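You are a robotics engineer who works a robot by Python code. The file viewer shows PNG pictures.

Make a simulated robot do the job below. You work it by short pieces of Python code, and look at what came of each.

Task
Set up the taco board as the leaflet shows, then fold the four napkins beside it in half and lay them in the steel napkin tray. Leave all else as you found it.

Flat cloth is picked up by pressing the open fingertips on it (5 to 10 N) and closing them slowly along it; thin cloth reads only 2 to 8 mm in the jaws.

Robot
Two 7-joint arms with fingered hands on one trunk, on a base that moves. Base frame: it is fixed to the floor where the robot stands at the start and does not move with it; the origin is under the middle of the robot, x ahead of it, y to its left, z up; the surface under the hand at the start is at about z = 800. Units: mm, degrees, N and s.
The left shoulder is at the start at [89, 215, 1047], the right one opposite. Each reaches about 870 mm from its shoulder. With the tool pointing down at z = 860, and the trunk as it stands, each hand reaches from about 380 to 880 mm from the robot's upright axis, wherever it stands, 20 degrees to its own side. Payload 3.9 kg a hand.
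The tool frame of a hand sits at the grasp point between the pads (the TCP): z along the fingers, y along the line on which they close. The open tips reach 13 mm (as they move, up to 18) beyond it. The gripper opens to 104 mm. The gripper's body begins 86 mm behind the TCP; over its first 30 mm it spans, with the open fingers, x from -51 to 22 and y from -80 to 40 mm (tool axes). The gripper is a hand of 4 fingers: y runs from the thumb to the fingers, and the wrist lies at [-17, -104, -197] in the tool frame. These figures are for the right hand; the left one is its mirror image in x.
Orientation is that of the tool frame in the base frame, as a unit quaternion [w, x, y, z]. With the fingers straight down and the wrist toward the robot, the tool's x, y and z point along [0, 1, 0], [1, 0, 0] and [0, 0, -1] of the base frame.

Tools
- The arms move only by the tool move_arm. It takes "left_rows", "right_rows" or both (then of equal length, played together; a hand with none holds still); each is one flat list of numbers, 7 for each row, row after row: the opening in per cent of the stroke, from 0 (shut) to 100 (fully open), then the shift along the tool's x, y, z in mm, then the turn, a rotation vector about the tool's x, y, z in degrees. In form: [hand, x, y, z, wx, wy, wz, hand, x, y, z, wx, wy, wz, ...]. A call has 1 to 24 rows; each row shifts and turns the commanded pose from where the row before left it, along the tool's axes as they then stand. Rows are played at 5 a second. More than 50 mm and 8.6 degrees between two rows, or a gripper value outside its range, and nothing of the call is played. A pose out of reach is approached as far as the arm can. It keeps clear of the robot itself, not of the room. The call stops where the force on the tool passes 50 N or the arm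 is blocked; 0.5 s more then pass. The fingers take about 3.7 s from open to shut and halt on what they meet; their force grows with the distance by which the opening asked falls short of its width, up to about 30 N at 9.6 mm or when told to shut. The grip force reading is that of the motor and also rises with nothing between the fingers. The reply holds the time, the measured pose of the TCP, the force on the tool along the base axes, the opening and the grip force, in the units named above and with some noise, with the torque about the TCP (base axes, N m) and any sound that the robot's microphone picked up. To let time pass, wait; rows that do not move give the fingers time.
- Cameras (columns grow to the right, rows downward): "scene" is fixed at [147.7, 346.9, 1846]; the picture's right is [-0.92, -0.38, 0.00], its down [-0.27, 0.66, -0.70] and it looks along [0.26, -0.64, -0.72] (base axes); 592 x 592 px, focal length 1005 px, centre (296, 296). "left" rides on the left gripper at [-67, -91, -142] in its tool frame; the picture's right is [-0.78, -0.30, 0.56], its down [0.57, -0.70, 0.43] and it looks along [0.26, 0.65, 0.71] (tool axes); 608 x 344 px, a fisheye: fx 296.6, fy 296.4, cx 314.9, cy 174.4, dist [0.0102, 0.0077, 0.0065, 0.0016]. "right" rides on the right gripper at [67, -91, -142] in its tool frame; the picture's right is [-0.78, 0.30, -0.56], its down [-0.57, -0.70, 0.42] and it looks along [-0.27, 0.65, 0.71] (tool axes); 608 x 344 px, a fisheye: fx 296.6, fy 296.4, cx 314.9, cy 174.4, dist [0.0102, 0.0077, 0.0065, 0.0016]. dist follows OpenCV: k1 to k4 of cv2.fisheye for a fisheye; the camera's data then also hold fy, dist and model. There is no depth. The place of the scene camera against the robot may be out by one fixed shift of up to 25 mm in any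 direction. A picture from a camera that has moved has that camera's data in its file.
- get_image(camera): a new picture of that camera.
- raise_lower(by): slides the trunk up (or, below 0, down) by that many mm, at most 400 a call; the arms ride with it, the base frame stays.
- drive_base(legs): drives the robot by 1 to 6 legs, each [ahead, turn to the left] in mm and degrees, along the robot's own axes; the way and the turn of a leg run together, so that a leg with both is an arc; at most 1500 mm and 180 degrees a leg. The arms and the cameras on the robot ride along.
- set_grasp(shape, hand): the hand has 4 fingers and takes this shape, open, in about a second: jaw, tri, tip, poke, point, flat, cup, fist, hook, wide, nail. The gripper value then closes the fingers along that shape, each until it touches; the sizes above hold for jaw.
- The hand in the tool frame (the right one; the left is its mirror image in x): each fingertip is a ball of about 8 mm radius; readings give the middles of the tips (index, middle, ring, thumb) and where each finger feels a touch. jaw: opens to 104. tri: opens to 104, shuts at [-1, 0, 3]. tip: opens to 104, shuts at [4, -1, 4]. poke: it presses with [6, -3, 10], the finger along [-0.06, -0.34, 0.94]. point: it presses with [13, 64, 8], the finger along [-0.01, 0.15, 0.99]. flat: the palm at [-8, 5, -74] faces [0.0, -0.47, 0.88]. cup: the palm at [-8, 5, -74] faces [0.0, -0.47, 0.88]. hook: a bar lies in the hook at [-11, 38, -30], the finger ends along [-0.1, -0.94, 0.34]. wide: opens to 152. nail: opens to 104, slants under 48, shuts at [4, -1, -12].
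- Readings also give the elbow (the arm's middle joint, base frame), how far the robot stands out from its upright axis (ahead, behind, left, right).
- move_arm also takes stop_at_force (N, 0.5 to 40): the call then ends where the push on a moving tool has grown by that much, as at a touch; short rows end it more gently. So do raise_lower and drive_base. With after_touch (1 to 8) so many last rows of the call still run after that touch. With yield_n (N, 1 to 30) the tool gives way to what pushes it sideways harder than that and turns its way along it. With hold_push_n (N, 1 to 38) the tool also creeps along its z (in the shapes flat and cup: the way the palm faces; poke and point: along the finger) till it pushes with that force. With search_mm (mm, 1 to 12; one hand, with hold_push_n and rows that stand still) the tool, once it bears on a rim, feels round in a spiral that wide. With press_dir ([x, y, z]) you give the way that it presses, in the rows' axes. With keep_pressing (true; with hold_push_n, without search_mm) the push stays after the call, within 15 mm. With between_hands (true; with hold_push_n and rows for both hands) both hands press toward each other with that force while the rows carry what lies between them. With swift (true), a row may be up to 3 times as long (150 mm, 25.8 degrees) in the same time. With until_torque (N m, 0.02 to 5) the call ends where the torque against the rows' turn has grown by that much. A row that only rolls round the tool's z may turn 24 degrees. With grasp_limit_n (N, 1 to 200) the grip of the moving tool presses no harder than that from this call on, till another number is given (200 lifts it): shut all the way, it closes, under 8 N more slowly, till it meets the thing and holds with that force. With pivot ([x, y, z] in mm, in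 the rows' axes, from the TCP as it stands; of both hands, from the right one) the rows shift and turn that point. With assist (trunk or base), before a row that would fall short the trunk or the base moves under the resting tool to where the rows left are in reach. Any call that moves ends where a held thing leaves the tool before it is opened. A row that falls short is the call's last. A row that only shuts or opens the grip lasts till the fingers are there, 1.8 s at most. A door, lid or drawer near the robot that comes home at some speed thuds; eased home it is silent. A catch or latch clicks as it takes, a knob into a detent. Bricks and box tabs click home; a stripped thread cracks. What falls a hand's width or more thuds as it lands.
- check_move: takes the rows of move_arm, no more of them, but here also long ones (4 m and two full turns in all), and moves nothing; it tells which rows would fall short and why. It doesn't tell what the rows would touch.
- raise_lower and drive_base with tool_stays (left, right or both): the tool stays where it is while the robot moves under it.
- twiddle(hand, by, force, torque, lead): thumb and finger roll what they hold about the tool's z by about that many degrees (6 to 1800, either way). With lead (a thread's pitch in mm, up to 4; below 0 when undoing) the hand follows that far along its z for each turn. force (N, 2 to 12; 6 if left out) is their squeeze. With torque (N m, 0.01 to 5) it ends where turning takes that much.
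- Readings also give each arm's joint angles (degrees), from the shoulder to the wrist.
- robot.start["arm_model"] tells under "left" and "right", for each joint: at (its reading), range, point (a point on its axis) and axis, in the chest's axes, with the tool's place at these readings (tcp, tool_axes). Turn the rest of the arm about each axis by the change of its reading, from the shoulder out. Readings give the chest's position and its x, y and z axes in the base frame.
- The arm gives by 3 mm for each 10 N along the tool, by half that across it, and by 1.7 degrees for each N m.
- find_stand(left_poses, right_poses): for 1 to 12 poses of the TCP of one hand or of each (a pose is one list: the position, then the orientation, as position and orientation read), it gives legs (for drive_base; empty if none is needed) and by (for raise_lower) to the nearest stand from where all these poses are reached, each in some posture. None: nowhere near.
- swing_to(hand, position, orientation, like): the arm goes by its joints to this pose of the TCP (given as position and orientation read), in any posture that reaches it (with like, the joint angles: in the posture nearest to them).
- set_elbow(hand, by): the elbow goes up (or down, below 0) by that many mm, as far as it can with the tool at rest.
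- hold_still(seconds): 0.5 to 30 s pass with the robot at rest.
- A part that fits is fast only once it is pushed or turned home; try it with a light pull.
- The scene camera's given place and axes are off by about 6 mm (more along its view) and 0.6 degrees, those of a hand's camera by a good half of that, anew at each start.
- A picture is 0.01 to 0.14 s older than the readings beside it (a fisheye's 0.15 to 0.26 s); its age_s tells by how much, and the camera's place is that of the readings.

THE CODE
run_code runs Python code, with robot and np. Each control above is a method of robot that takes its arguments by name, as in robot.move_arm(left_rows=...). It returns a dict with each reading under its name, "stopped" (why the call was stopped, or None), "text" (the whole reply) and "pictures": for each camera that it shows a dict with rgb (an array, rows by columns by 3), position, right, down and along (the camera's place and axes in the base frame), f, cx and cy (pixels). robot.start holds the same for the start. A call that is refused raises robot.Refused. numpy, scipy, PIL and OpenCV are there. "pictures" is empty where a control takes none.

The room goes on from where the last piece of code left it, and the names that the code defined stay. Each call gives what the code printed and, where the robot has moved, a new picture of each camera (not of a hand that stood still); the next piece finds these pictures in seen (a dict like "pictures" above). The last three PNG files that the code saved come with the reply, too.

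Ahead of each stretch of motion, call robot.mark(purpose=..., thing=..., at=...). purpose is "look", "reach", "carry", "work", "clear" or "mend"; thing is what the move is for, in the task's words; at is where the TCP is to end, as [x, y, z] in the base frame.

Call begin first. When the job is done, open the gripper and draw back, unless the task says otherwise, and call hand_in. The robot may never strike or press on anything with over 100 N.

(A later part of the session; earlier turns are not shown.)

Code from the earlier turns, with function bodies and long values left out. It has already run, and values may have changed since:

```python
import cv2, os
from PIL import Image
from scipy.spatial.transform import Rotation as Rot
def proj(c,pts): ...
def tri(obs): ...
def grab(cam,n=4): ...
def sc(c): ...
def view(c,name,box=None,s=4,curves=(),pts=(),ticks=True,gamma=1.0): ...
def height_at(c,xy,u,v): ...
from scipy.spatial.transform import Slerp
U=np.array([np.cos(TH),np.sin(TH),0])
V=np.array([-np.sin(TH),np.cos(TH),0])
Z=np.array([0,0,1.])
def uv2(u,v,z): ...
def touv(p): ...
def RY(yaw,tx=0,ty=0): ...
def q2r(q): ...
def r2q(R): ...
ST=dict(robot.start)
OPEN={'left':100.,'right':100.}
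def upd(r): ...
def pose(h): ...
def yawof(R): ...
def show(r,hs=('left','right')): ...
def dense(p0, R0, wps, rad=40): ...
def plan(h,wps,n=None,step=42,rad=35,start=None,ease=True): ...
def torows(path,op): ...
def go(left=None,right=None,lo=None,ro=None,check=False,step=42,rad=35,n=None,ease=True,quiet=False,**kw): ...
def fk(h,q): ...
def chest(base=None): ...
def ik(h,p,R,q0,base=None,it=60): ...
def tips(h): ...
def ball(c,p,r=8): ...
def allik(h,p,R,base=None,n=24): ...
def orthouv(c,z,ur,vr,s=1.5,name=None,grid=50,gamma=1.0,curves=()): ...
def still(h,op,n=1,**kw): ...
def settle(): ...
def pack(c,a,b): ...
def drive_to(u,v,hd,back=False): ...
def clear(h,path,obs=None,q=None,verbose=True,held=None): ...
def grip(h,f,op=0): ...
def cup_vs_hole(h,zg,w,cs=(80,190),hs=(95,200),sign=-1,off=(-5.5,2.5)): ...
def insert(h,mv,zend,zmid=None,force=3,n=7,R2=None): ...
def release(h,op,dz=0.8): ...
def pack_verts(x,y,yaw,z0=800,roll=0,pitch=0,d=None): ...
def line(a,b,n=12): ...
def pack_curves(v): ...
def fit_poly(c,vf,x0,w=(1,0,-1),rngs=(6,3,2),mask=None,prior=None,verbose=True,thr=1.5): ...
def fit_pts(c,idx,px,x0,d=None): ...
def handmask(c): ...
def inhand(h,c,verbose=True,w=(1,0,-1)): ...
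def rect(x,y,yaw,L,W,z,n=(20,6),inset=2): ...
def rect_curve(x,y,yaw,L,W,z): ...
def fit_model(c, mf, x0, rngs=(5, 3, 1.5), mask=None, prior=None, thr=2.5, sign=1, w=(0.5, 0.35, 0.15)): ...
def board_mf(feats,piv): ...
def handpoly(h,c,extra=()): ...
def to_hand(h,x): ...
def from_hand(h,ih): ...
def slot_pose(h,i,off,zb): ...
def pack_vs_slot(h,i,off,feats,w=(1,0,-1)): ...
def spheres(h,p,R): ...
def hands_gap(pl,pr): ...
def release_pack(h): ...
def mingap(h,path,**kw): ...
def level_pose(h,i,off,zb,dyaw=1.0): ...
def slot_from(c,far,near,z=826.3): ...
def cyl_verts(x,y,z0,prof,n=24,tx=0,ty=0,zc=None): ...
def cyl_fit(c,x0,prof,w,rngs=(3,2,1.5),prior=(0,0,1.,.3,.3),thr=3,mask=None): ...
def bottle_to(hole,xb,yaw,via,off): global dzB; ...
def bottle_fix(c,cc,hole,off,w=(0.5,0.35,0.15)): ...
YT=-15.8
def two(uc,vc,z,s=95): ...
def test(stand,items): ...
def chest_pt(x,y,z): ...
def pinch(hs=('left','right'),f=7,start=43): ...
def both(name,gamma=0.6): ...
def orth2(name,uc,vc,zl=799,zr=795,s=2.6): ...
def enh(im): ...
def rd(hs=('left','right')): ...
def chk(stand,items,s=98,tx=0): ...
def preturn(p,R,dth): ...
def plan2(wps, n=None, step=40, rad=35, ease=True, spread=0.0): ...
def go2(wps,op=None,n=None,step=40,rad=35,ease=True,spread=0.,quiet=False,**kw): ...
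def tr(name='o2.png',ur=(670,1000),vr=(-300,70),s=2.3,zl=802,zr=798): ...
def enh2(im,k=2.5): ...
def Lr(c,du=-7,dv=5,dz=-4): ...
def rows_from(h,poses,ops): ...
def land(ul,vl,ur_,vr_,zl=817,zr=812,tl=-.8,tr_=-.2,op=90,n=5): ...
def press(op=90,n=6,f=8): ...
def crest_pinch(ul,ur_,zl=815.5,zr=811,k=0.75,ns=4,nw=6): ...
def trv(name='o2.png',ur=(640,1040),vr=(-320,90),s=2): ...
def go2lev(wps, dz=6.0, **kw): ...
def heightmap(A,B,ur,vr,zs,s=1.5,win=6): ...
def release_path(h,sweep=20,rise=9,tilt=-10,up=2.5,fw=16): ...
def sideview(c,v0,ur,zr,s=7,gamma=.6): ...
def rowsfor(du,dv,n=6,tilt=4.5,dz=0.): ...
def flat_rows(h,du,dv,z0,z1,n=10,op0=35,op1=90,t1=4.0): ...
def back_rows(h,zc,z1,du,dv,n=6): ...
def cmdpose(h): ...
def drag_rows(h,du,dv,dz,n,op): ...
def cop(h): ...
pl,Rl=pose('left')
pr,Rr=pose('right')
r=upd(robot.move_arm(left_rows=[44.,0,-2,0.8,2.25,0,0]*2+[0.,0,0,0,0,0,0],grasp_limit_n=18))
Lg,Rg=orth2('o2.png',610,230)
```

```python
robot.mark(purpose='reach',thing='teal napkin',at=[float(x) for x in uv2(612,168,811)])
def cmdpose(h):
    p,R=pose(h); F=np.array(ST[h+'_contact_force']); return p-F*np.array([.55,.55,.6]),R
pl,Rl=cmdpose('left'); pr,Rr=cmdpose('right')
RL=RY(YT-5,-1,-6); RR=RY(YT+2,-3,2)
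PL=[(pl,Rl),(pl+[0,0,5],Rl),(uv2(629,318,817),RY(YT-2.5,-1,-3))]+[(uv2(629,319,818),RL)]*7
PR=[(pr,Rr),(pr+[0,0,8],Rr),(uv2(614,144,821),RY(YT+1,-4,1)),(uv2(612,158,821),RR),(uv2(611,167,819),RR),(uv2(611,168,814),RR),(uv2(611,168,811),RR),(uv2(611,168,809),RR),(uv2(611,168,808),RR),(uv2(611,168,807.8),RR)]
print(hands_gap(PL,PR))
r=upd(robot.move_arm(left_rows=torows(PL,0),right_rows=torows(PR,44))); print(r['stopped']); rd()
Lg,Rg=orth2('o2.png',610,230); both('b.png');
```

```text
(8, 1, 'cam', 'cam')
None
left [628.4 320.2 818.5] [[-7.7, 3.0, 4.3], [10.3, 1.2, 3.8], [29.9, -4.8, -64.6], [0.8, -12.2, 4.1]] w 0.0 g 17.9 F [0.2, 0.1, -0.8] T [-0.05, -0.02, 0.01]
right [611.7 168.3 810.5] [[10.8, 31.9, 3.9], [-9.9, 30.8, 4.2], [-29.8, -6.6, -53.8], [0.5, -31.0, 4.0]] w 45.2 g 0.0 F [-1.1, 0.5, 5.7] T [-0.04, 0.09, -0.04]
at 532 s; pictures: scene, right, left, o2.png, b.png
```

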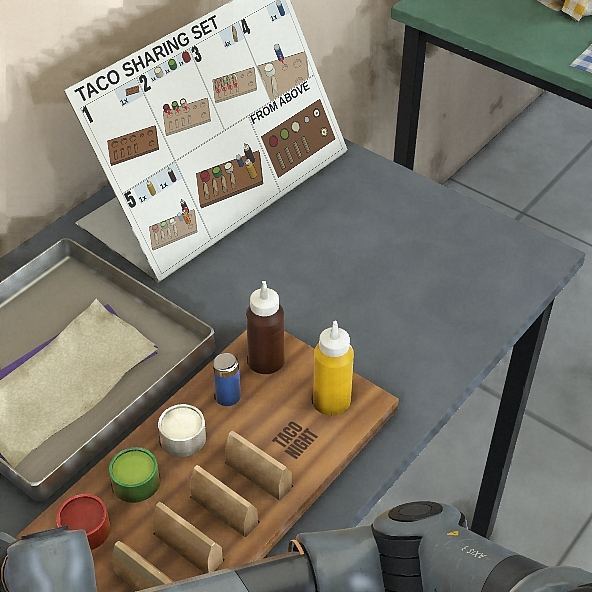

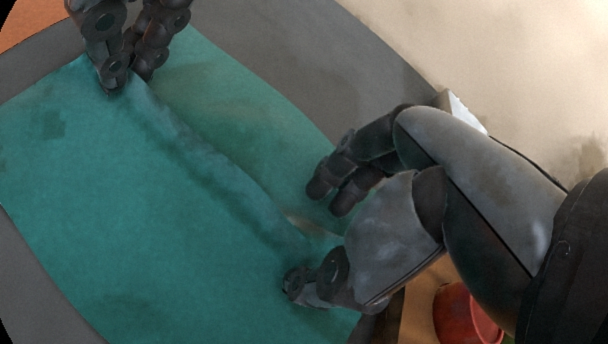

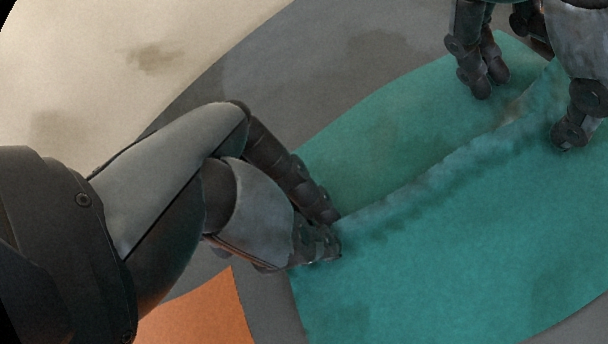

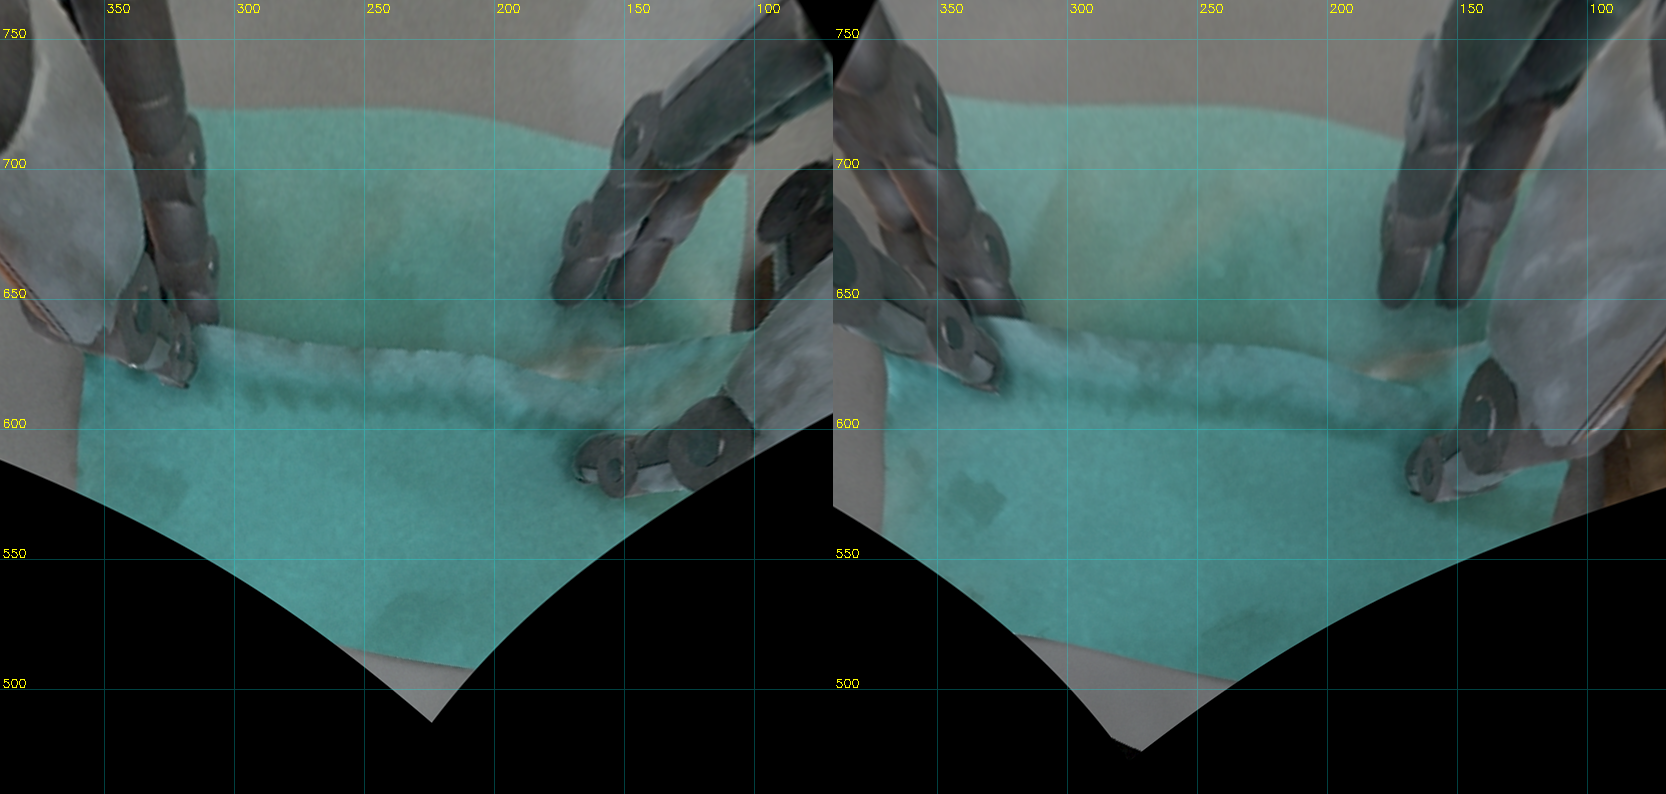

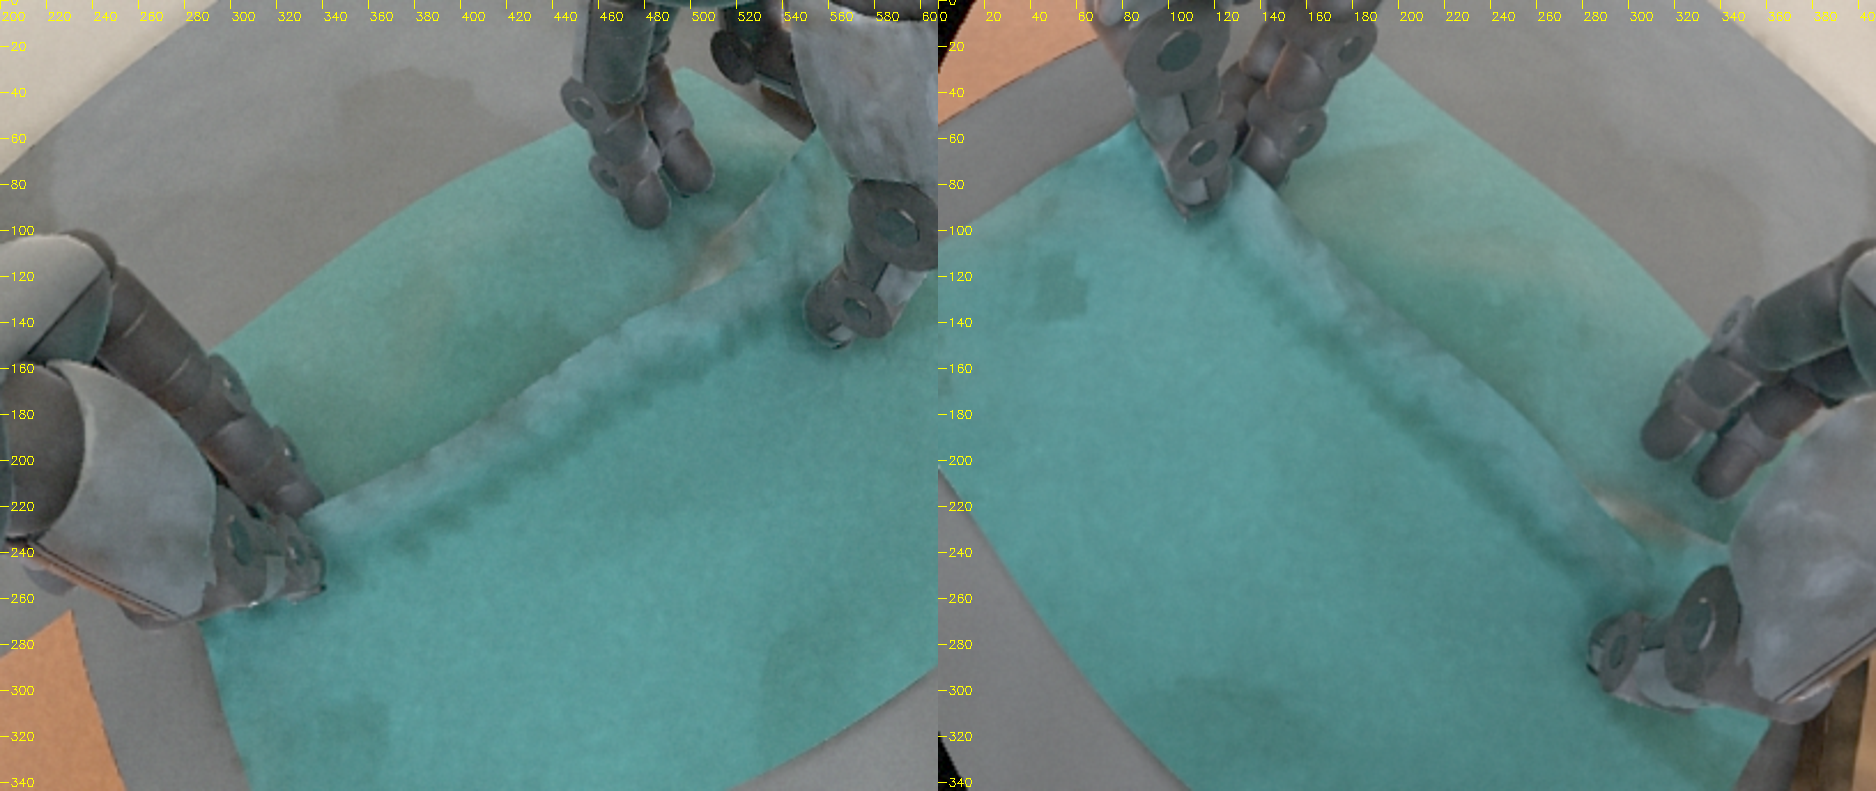

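```python
robot.mark(purpose='work',thing='teal napkin',at=[float(x) for x in uv2(607,168,809)])
r=upd(robot.move_arm(right_rows=[44.,0,-2,-0.2,1.5,0,0]+[0.,0,-2,0,0,0,0]+[0.,0,0,0,0,0,0],grasp_limit_n=18)); OPEN['right']=0.; print(r['stopped'],r['time_s']); rd()
settle(); rd()
Lg,Rg=orth2('o2.png',610,230); both('b.png');
```

```text
None 533.4
left [628.  320.2 818.7] [[-7.7, 3.0, 4.3], [10.3, 1.2, 3.8], [29.9, -4.8, -64.6], [0.8, -12.2, 4.1]] w 0.0 g 18.4 F [0.0, -0.3, -0.6] T [0.01, -0.03, 0.03]
right [607.2 168.9 810.2] [[7.7, 18.8, 4.1], [-10.5, 19.0, 3.6], [-29.8, -6.6, -53.8], [-1.5, -26.2, 4.2]] w 23.4 g 0.2 F [-4.2, 0.8, 5.1] T [0.0, 0.02, -0.01]
left [628.6 320.1 818.3] [[-7.7, 3.0, 4.3], [10.3, 1.2, 3.8], [29.9, -4.8, -64.6], [0.8, -12.2, 4.1]] w 0.0 g 17.7 F [0.0, -0.3, -0.7] T [0.01, -0.03, 0.03]
right [607.9 168.7 809.7] [[6.6, 3.3, 3.9], [-12.1, 6.6, 3.2], [-29.8, -6.6, -53.8], [0.2, -27.1, 2.2]] w 9.5 g 0.0 F [-2.2, 0.0, 4.0] T [0.01, 0.0, 0.01]
at 535 s; pictures: scene, right, o2.png, b.png
```

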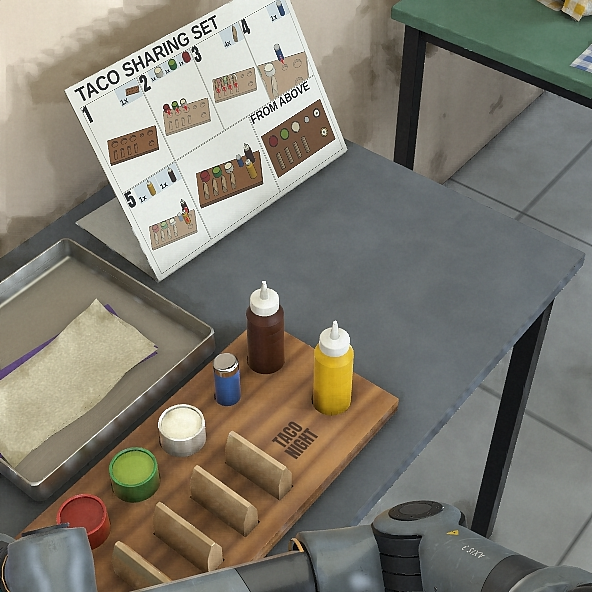

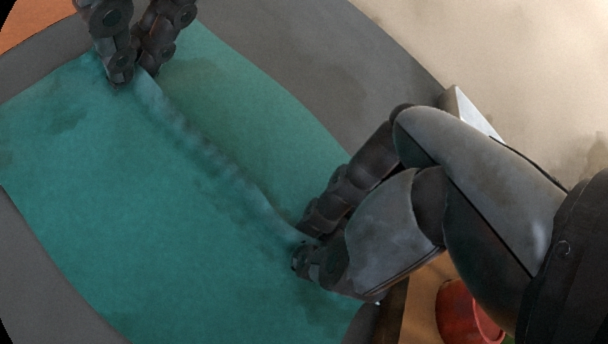

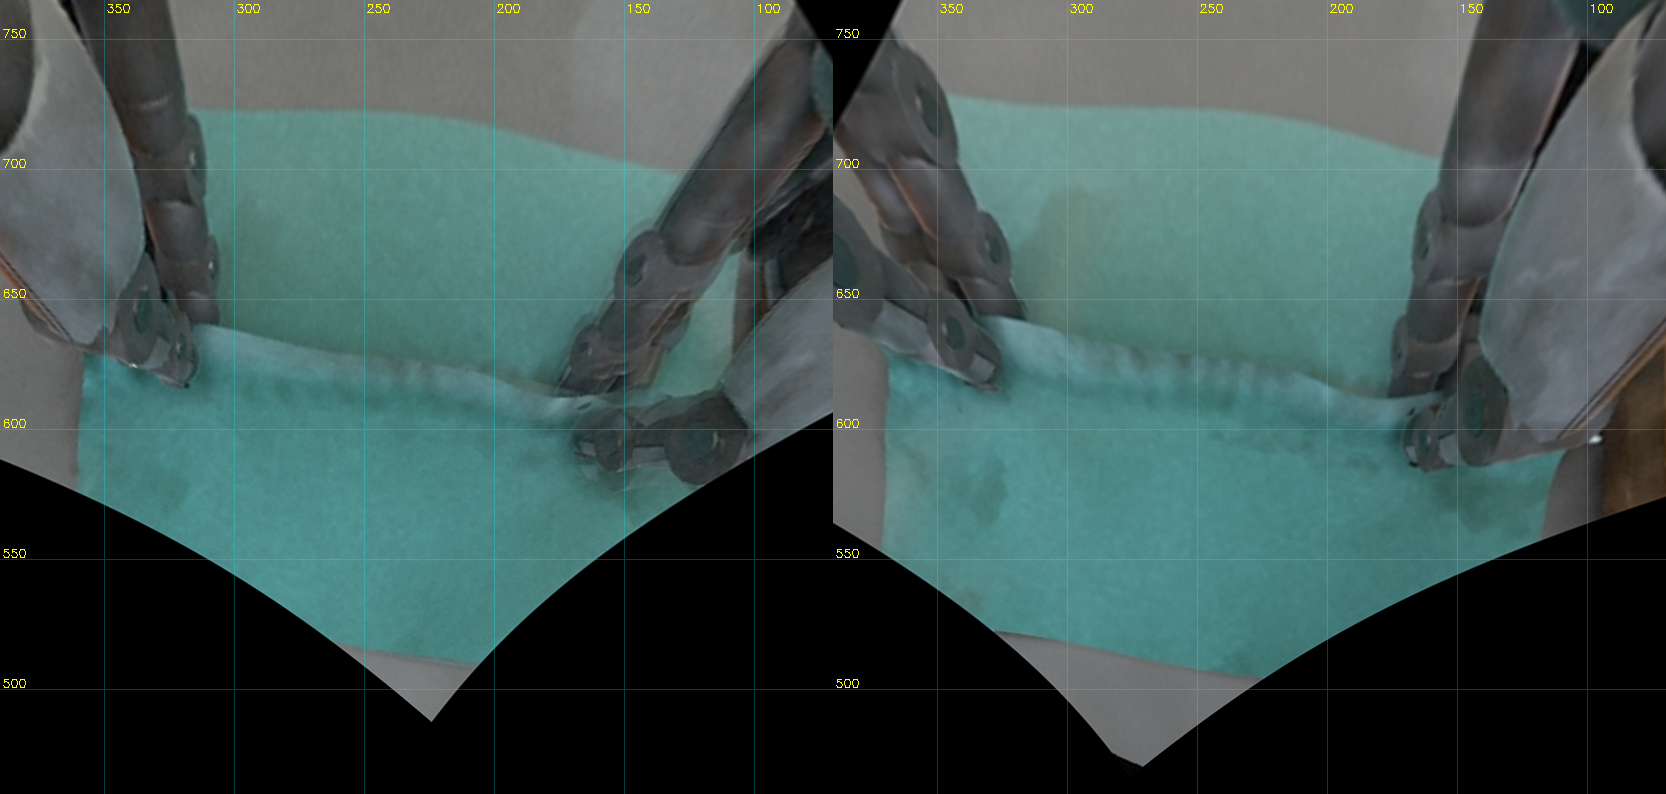

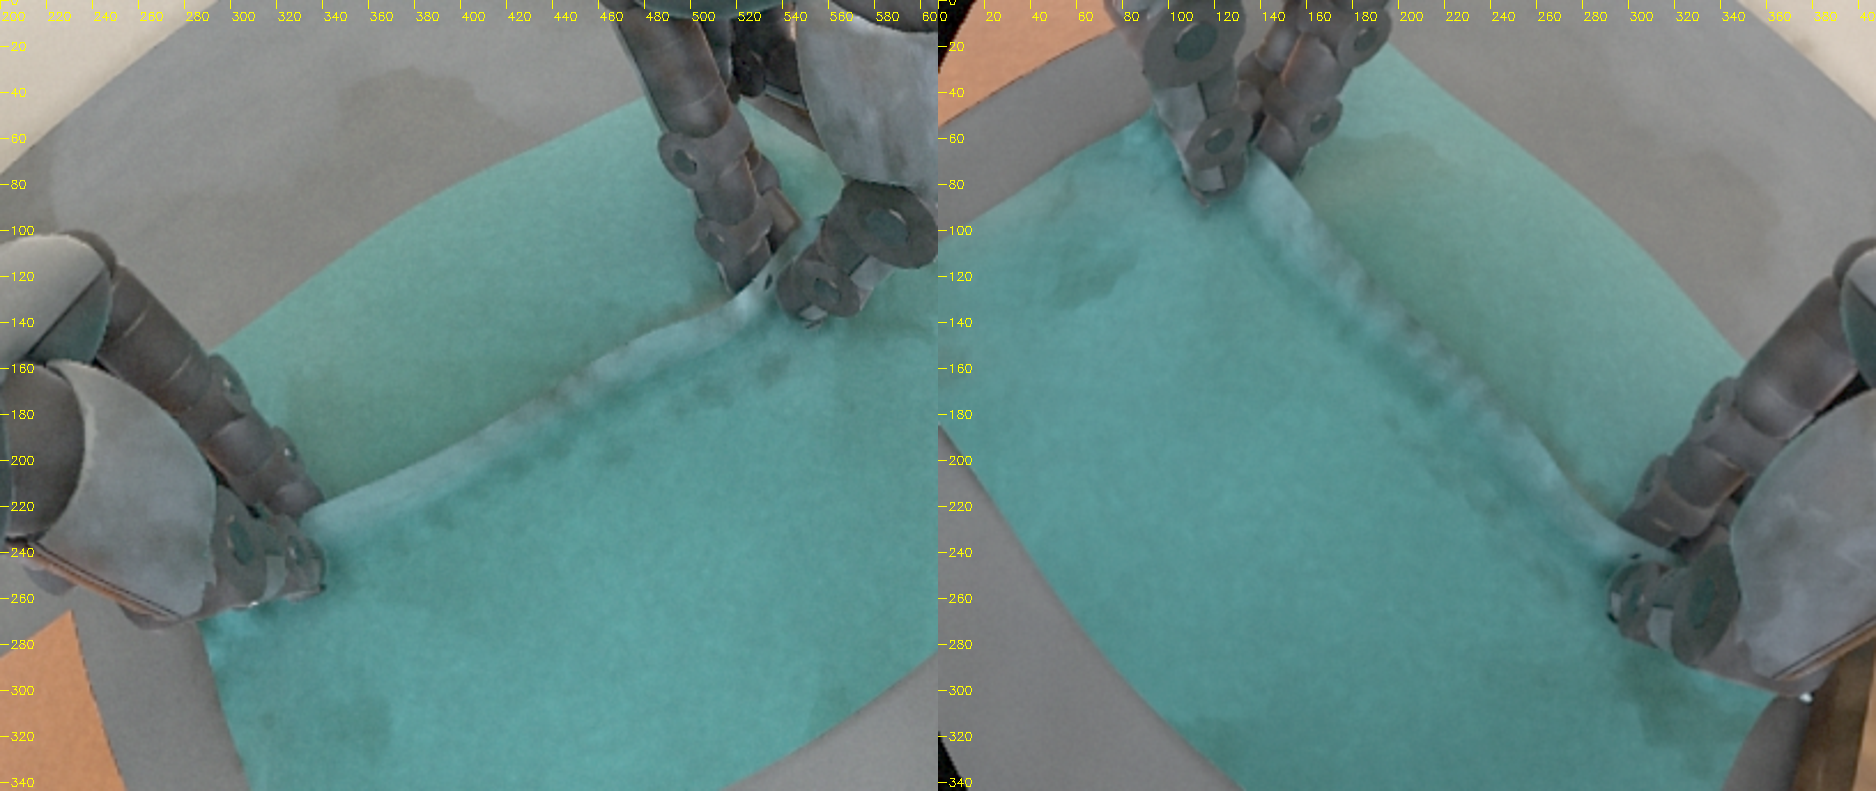

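```python
settle(); rd()
robot.mark(purpose='carry',thing='teal napkin',at=[float(x) for x in uv2(640,322,995)])
pl,Rl=cmdpose('left'); pr,Rr=cmdpose('right')
RL=RY(YT-5,0,-6); RR=RY(YT+2,0,3)
PL=plan('left',[(uv2(625,321,850),RL),(uv2(625,322,935),RL),(uv2(640,322,998),RL)],n=10,rad=15,start=(pl,Rl))
PR=plan('right',[(uv2(612,168.5,845),RR),(uv2(619,168.5,931),RR),(uv2(634,168.5,994),RR)],n=10,rad=15,start=(pr,Rr))
print(hands_gap(PL,PR))
r=upd(robot.move_arm(left_rows=torows(PL,0),right_rows=torows(PR,0))); print(r['stopped']); show(r)
both('b.png');
```

```text
left [628.7 320.3 818.1] [[-7.7, 3.0, 4.3], [10.3, 1.2, 3.8], [29.9, -4.8, -64.6], [0.8, -12.2, 4.1]] w 0.0 g 18.8 F [0.1, -0.3, -0.6] T [0.01, -0.01, 0.02]
right [608.1 168.5 808.8] [[6.5, -0.7, 3.0], [-11.0, -2.4, 2.5], [-30.0, -7.5, -62.8], [0.3, -17.5, 1.8]] w 0.0 g 17.8 F [-1.5, 1.1, 2.9] T [-0.05, -0.09, -0.03]
(10, 7, 'cam', 'cam')
None
t 537.8 stopped: None base [27.1, 215.9, -14.4] chest z 1147.1
left [704.6 136.  997. ] uv [640.9 322.7 997. ] yaw -21.0 z [-0.042 -0.097 -0.994] F [-0.3, 0.0, -0.7] T [-0.04, -0.06, 0.03] w 0.0 g 18.2 
   tips [[-7.7, 3.0, 4.3], [10.3, 1.2, 3.8], [29.9, -4.8, -64.6], [0.8, -12.2, 4.1]] q [83.8, 58.6, -78.3, 99.7, 66.9, -58.3, 63.0] elbow [435.9, 508.1, 1196.0]
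right [655.1 -10.4 994.7] uv [633.2 168.4 994.7] yaw -14.0 z [ 0.014  0.047 -0.999] F [-0.8, 0.0, -0.2] T [-0.01, -0.13, 0.0] w 0.0 g 17.6 
   tips [[6.5, -0.7, 3.0], [-11.0, -2.4, 2.5], [-29.6, -5.3, -64.6], [-0.4, -16.0, 2.9]] q [55.7, 30.7, -38.4, 96.3, 33.4, -90.5, 53.0] elbow [274.0, -167.2, 1035.1]
   left joints allow a turn about the tool's z of : [100.0, -40.0]
   right joints allow a turn about the tool's z of : [30.0, -110.0]
at 538 s; pictures: scene, right, left, b.png
```

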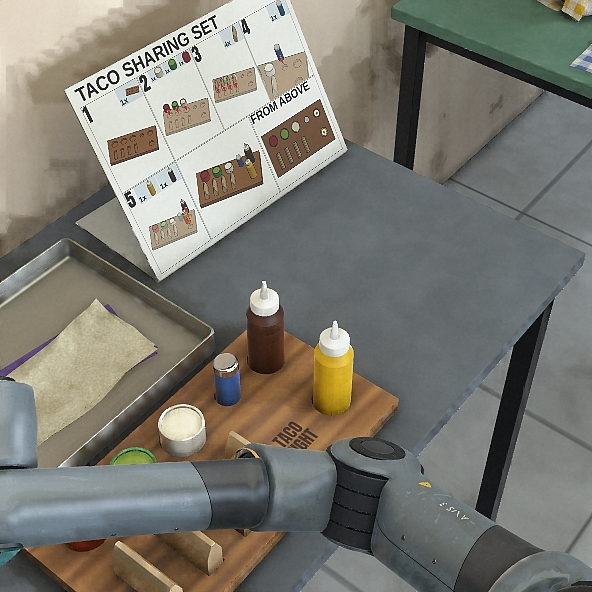

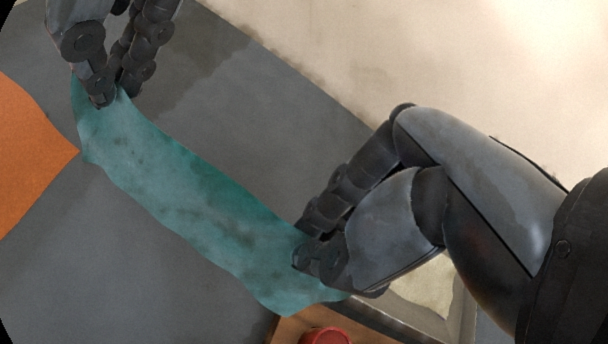

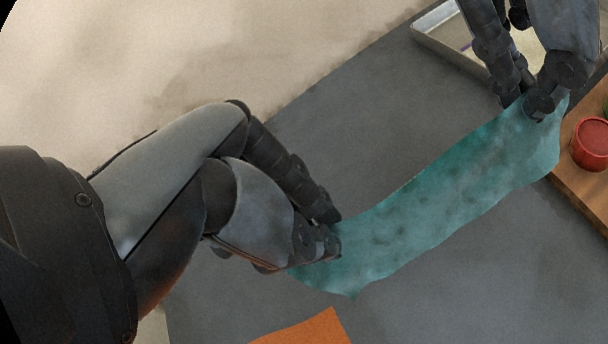

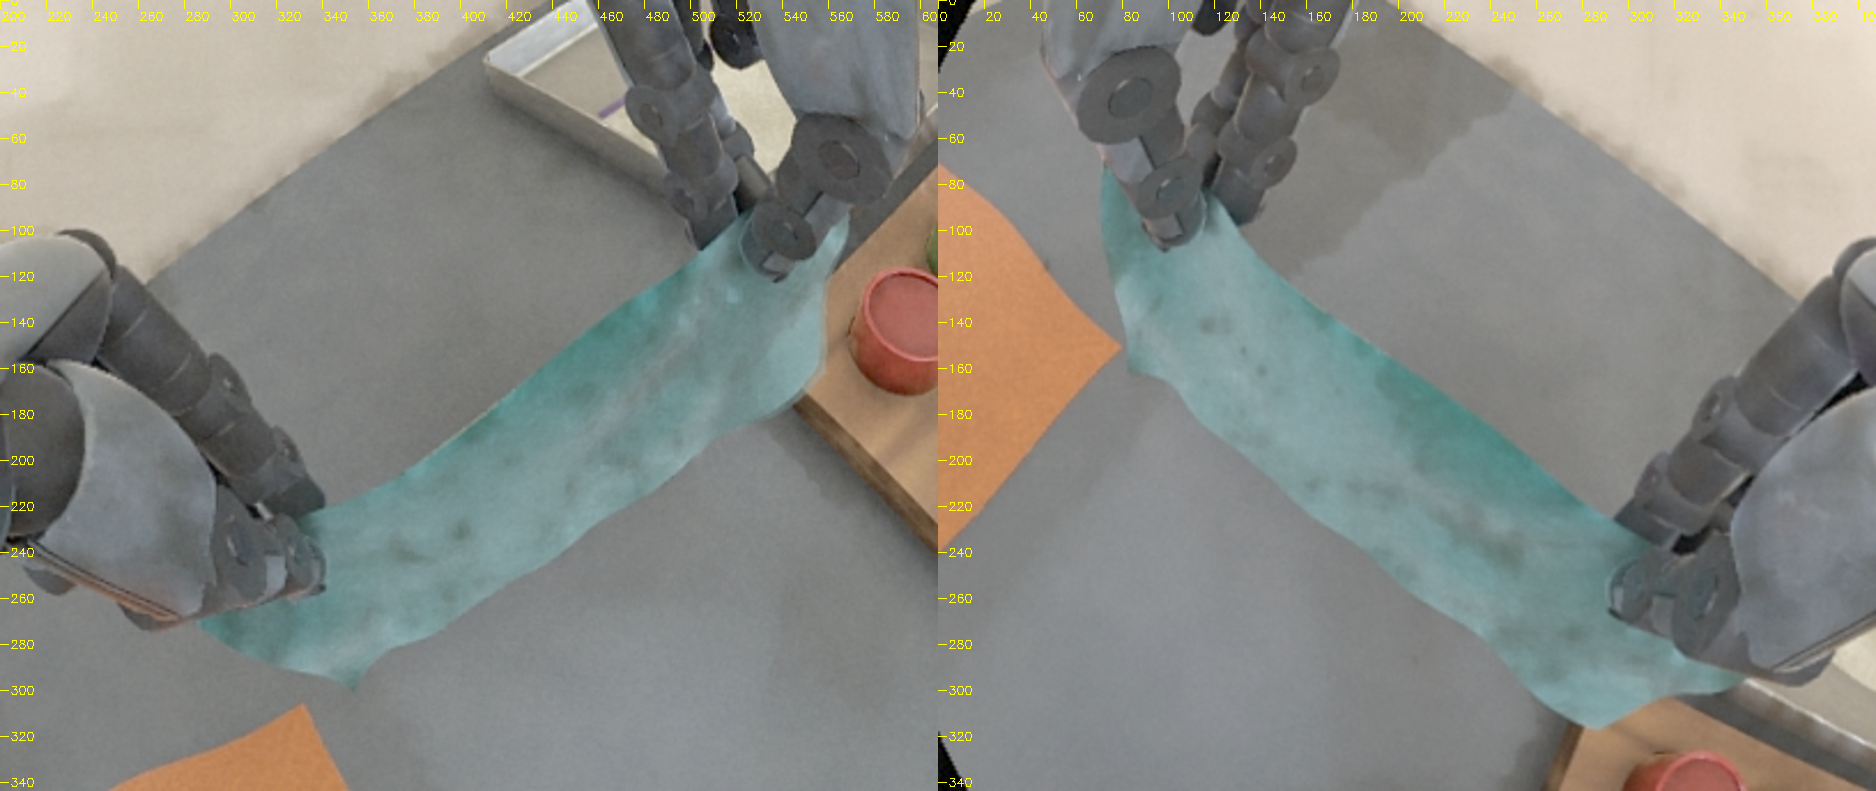

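```python
def frontview(c,u0,vr,zr,s=3,gamma=.6):
    vs=np.arange(vr[1],vr[0],-1/s); zs=np.arange(zr[1],zr[0],-1/s)
    B,A=np.meshgrid(zs,vs,indexing='ij'); pts=u0*U+A[...,None]*V+B[...,None]*Z
    uv=proj(c,pts).astype(np.float32); rgb=(255*(c['rgb']/255.)**gamma).astype(np.uint8)
    im=np.ascontiguousarray(cv2.remap(rgb,uv[...,0],uv[...,1],cv2.INTER_CUBIC))
    for x in range(int(np.ceil(vr[0]/50))*50,int(vr[1]),50):
        q=int((vr[1]-x)*s); cv2.line(im,(q,0),(q,im.shape[0]),(255,255,0),1); cv2.putText(im,str(x),(q+2,12),0,.4,(255,255,0),1)
    for z in range(int(np.ceil(zr[0]/25))*25,int(zr[1]),25):
        r=int((zr[1]-z)*s); cv2.line(im,(0,r),(im.shape[1],r),(255,255,0),1); cv2.putText(im,str(z),(2,r-2),0,.4,(255,255,0),1)
    return im
Lg=grab('left',3); Rg=grab('right',3)
Image.fromarray(np.hstack([frontview(Lg,634,(70,390),(840,1020),2.6),frontview(Rg,626,(70,390),(840,1020),2.6)])).save('f.png')
robot.mark(purpose='carry',thing='teal napkin',at=[float(x) for x in uv2(775,127,997)])
r=upd(robot.drive_base(legs=[[165,-14]])); show(r); print(touv(list(ST['robot x, y, heading'][:2])+[0]))
```

```text
t 540.4 stopped: None base [176.3, 158.1, -28.2] chest z 1150.7
left [818.8 -84.9 995.6] uv [811.  141.3 995.6] yaw -34.9 z [-0.066 -0.089 -0.994] F [0.0, 0.0, -0.7] T [-0.04, -0.03, 0.02] w 0.0 g 17.8 
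   tips [[-7.7, 3.0, 4.3], [11.7, 1.0, 4.9], [29.9, -4.8, -64.6], [0.8, -12.2, 4.1]] q [83.3, 58.5, -78.4, 99.8, 66.2, -57.7, 63.5] elbow [646.8, 343.0, 1197.1]
right [ 736. -214.  993.] uv [766.5  -5.5 993. ] yaw -27.8 z [ 0.022  0.048 -0.999] F [-0.8, 0.4, -0.4] T [-0.05, -0.14, -0.02] w 0.0 g 18.0 
   tips [[6.5, -0.7, 3.0], [-11.0, -2.4, 2.5], [-29.6, -5.3, -64.6], [-0.4, -16.0, 2.9]] q [55.6, 31.0, -38.9, 96.3, 33.8, -90.0, 53.4] elbow [326.1, -275.0, 1038.9]
[126.6 200.1   0. ]
at 541 s; pictures: scene, right, left, f.png
```

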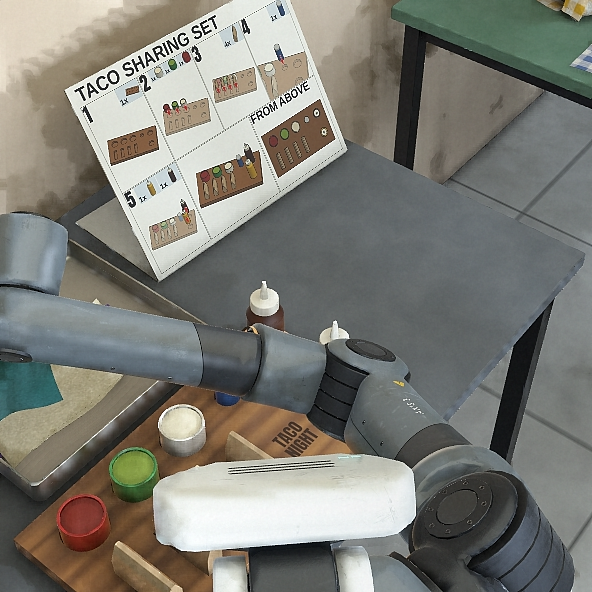

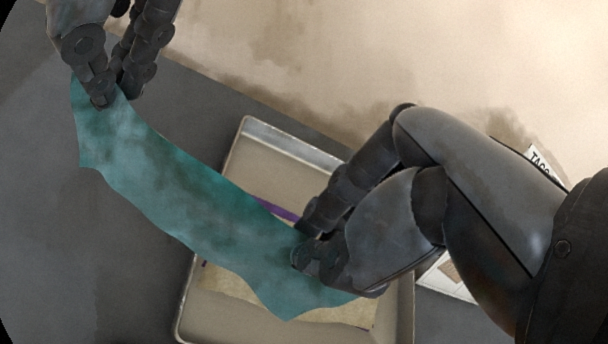

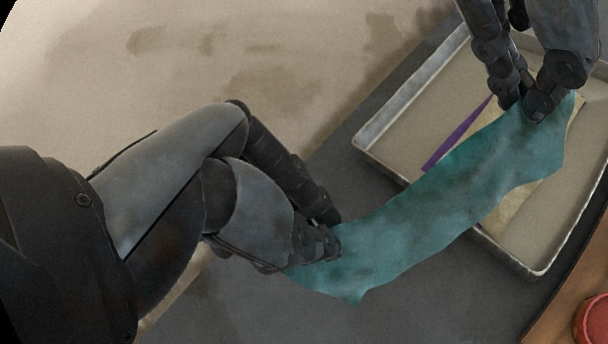

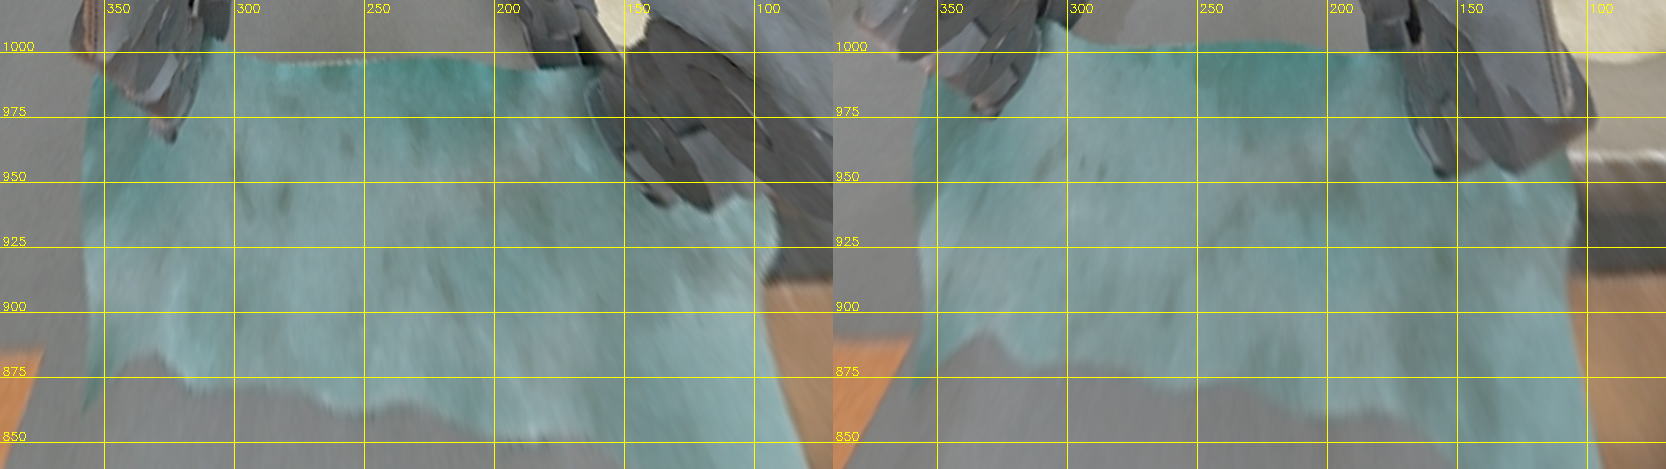

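```python
OFFL=np.array([3.,154.8,3.]) # left TCP minus right TCP, table axes
def pair(wps,n,rad=15,tx=None,ease=True):
    (pl,Rl),(pr,Rr)=pose('left'),pose('right')
    tx=tx or [0]*len(wps)
    PR=plan('right',[(uv2(*w),RY(YT+2,t,3)) for w,t in zip(wps,tx)],n=n,rad=rad,ease=ease)
    PL=plan('left',[(uv2(*(np.array(w)+OFFL)),RY(YT-5,t,-6)) for w,t in zip(wps,tx)],n=n,rad=rad,ease=ease)
    return PL,PR
# rigid swing of the pair about its centre
(pl,Rl),(pr,Rr)=pose('left'),pose('right')
tr_=uv2(742,-172,990); tl_=tr_+uv2(*OFFL); RL=RY(YT-5,0,-6); RR=RY(YT+2,0,3)
c0=(pl+pr)/2; c1=(tl_+tr_)/2; d0=pl-pr; d1=tl_-tr_
a0,a1=np.arctan2(d0[1],d0[0]),np.arctan2(d1[1],d1[0]); n=9
ts=(1-np.cos(np.pi*np.arange(n+1)/n))/2*.6+.4*np.arange(n+1)/n
PL=[];PR=[]
for t in ts:
    c=c0+(c1-c0)*t; a=a0+(a1-a0)*t; L_=np.hypot(*d0[:2])*(1-t)+np.hypot(*d1[:2])*t; d=np.array([L_*np.cos(a),L_*np.sin(a),d0[2]*(1-t)+d1[2]*t])
    PL.append((c+d/2,Slerp([0,1],Rot.concatenate([Rl,RL]))(t))); PR.append((c-d/2,Slerp([0,1],Rot.concatenate([Rr,RR]))(t)))
print(hands_gap(PL,PR)); 
LAY=[(uv2(735,-172,920),RR),(uv2(775,-172,896),RR),(uv2(812,-172,865),RR),(uv2(835,-172,835),RR)]
g=mingap('right',PR+LAY); rows=dict(left_rows=torows(PL,0),right_rows=torows(PR,0)); print(robot.check_move(**rows)['text'][:200])
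if g>15:
    robot.mark(purpose='carry',thing='teal napkin',at=[float(x) for x in tr_])
    r=upd(robot.move_arm(**rows)); show(r); both('b.png')
    S=sc(grab('scene',4)); view(S,'z.png',(0,200,260,480),3.5,gamma=.7)
```

```text
(11, 4, 'cam', 'cam')
margin 27 err 0.0 q [ 59.  40. -55.  61.  62. -48.  18.] {'brown': (47, 'forearm')}
every row is in reach
left fingertips at the last pose, as now bent (base frame): [[711.0, -226.0, 991.0], [716.0, -209.0, 988.0], [719.0, -182.0, 1056.0], [699.0, -213.0, 990.0]]
right fingertips at 
t 545.0 stopped: None base [176.3, 158.1, -28.2] chest z 1151.0
left [ 711.1 -218.   994.3] uv [743.6 -16.1 994.3] yaw -20.8 z [-0.037 -0.105 -0.994] F [0.1, 0.2, -0.5] T [-0.05, -0.02, 0.0] w 0.0 g 18.1 
   tips [[-7.7, 3.0, 4.3], [10.4, 0.0, 3.9], [29.9, -4.8, -64.6], [0.8, -12.2, 4.1]] q [90.5, 32.1, -80.9, 90.6, 57.1, -74.9, 93.0] elbow [632.9, 207.1, 1192.1]
right [ 665.9 -366.3  991.5] uv [ 740.5 -171.1  991.5] yaw -14.2 z [ 0.015  0.049 -0.999] F [-0.6, 0.4, -0.4] T [-0.05, -0.11, -0.03] w 0.0 g 18.6 
   tips [[6.5, -0.7, 3.0], [-11.0, -2.4, 2.5], [-29.6, -5.3, -64.6], [-0.4, -16.0, 2.9]] q [44.7, 47.4, -23.1, 96.3, 52.7, -79.8, 22.3] elbow [239.0, -327.9, 1042.0]
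   left joints allow a turn about the tool's z of : [120.0, -50.0]
   right joints allow a turn about the tool's z of : [20.0, -90.0]
at 546 s; pictures: scene, right, left, b.png, z.png
```

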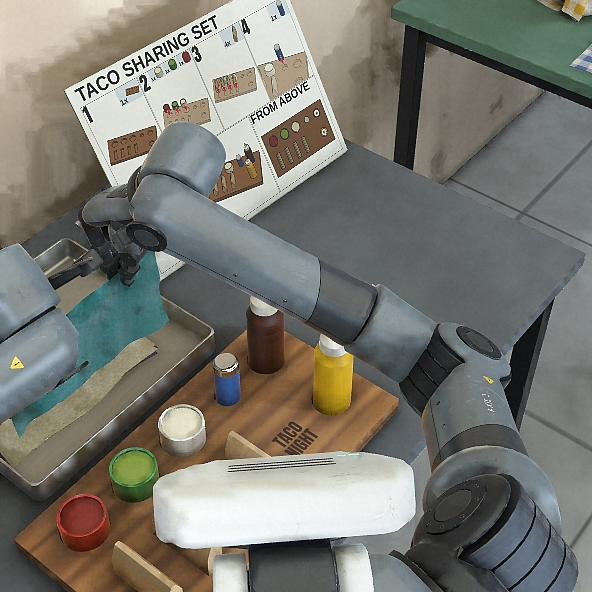

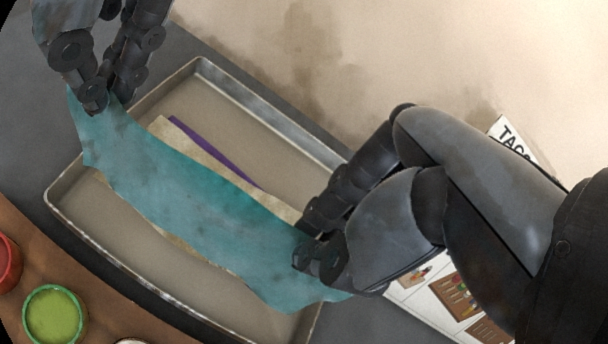

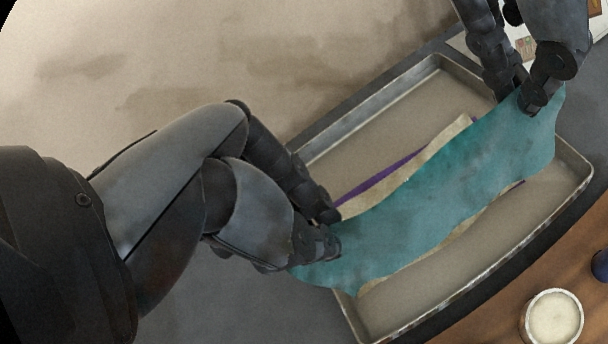

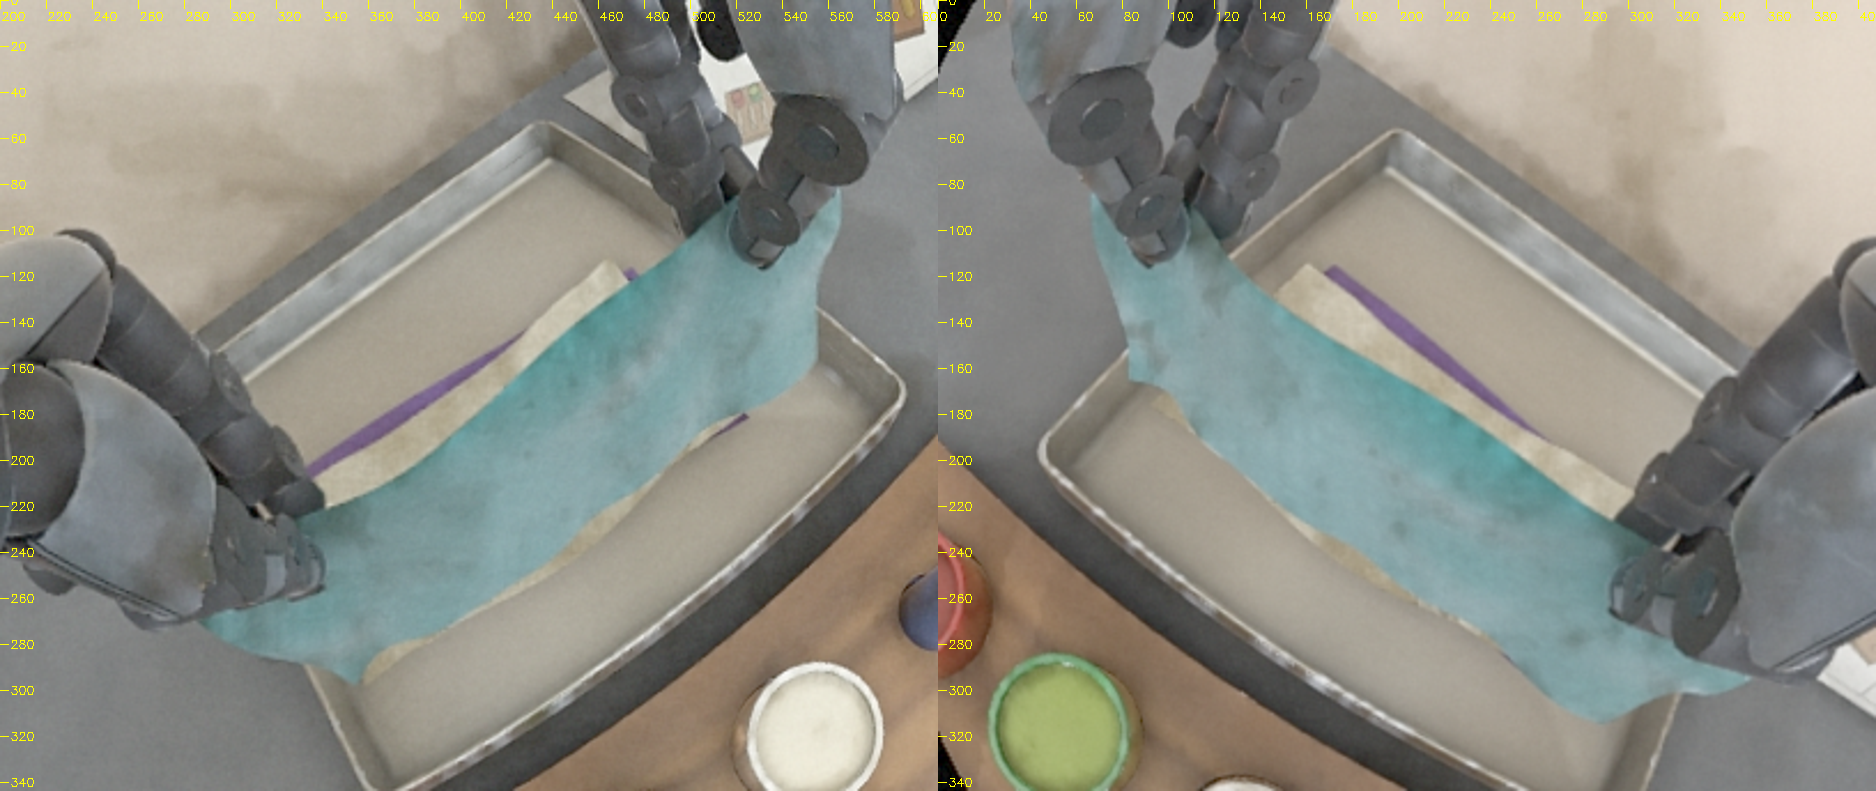

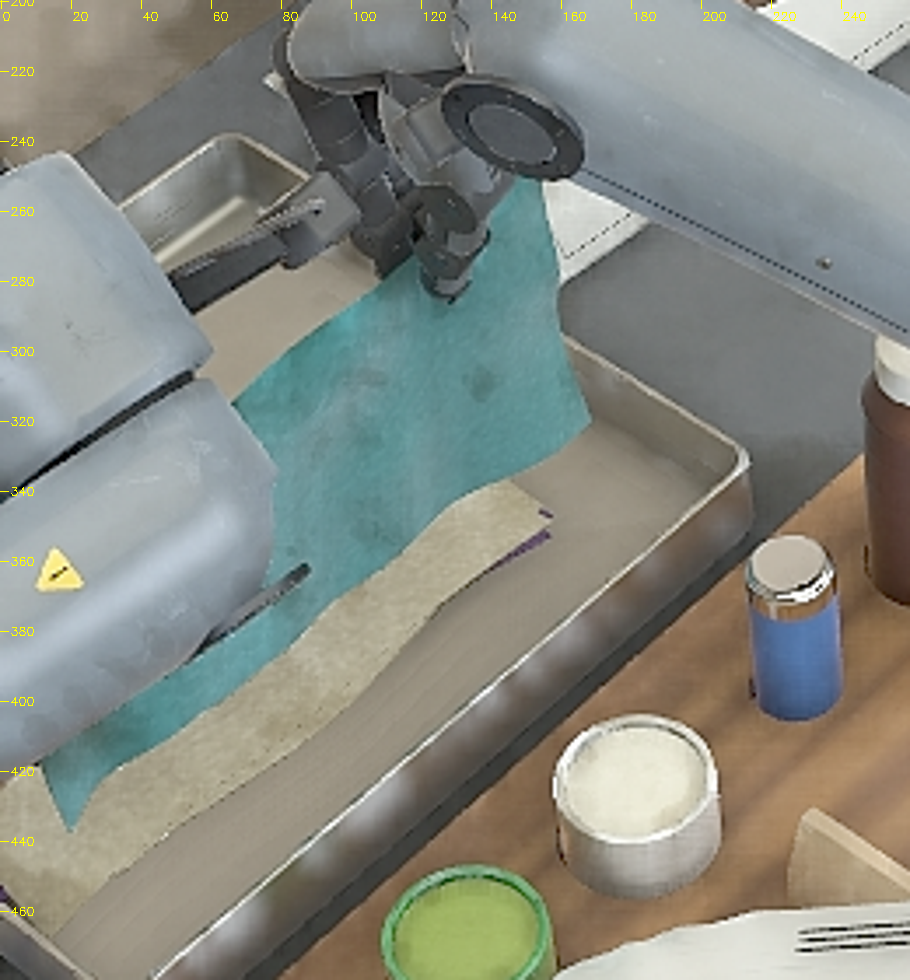

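```python
Lg=grab('left',3); Rg=grab('right',3)
for nm,obs in (('R corner',[(Lg,555,159),(Rg,288,314),(S,168,321)]),('L corner',[(Lg,355,297),(Rg,83,164),(S,20,436)]),('R corner LR',[(Lg,555,159),(Rg,288,314)]),('L corner LR',[(Lg,355,297),(Rg,83,164)])):
    p,e=tri(obs); print(nm,touv(p),e)
Image.fromarray(np.vstack([np.hstack([frontview(Lg,738,(-270,50),(840,1020),2.6),frontview(Rg,732,(-270,50),(840,1020),2.6)]),np.hstack([frontview(S,732,(-270,50),(840,1020),2.6)]*2)])).save('f.png')
```

```text
R corner [ 721.  -223.   879.1] [array([1.9, 0.3]), array([ 0.8, -1.5]), array([-0.5,  0.8])]
L corner [734.   14.5 872.1] [array([-1.9,  2.3]), array([ 2.8, -2.3]), array([2.5, 0.4])]
R corner LR [ 722.9 -225.9  872.1] [array([1. , 1.2]), array([ 0.7, -1.4])]
L corner LR [727.6   7.3 888.5] [array([1.3, 1.9]), array([ 1.4, -2. ])]
at 546 s; pictures: f.png
```

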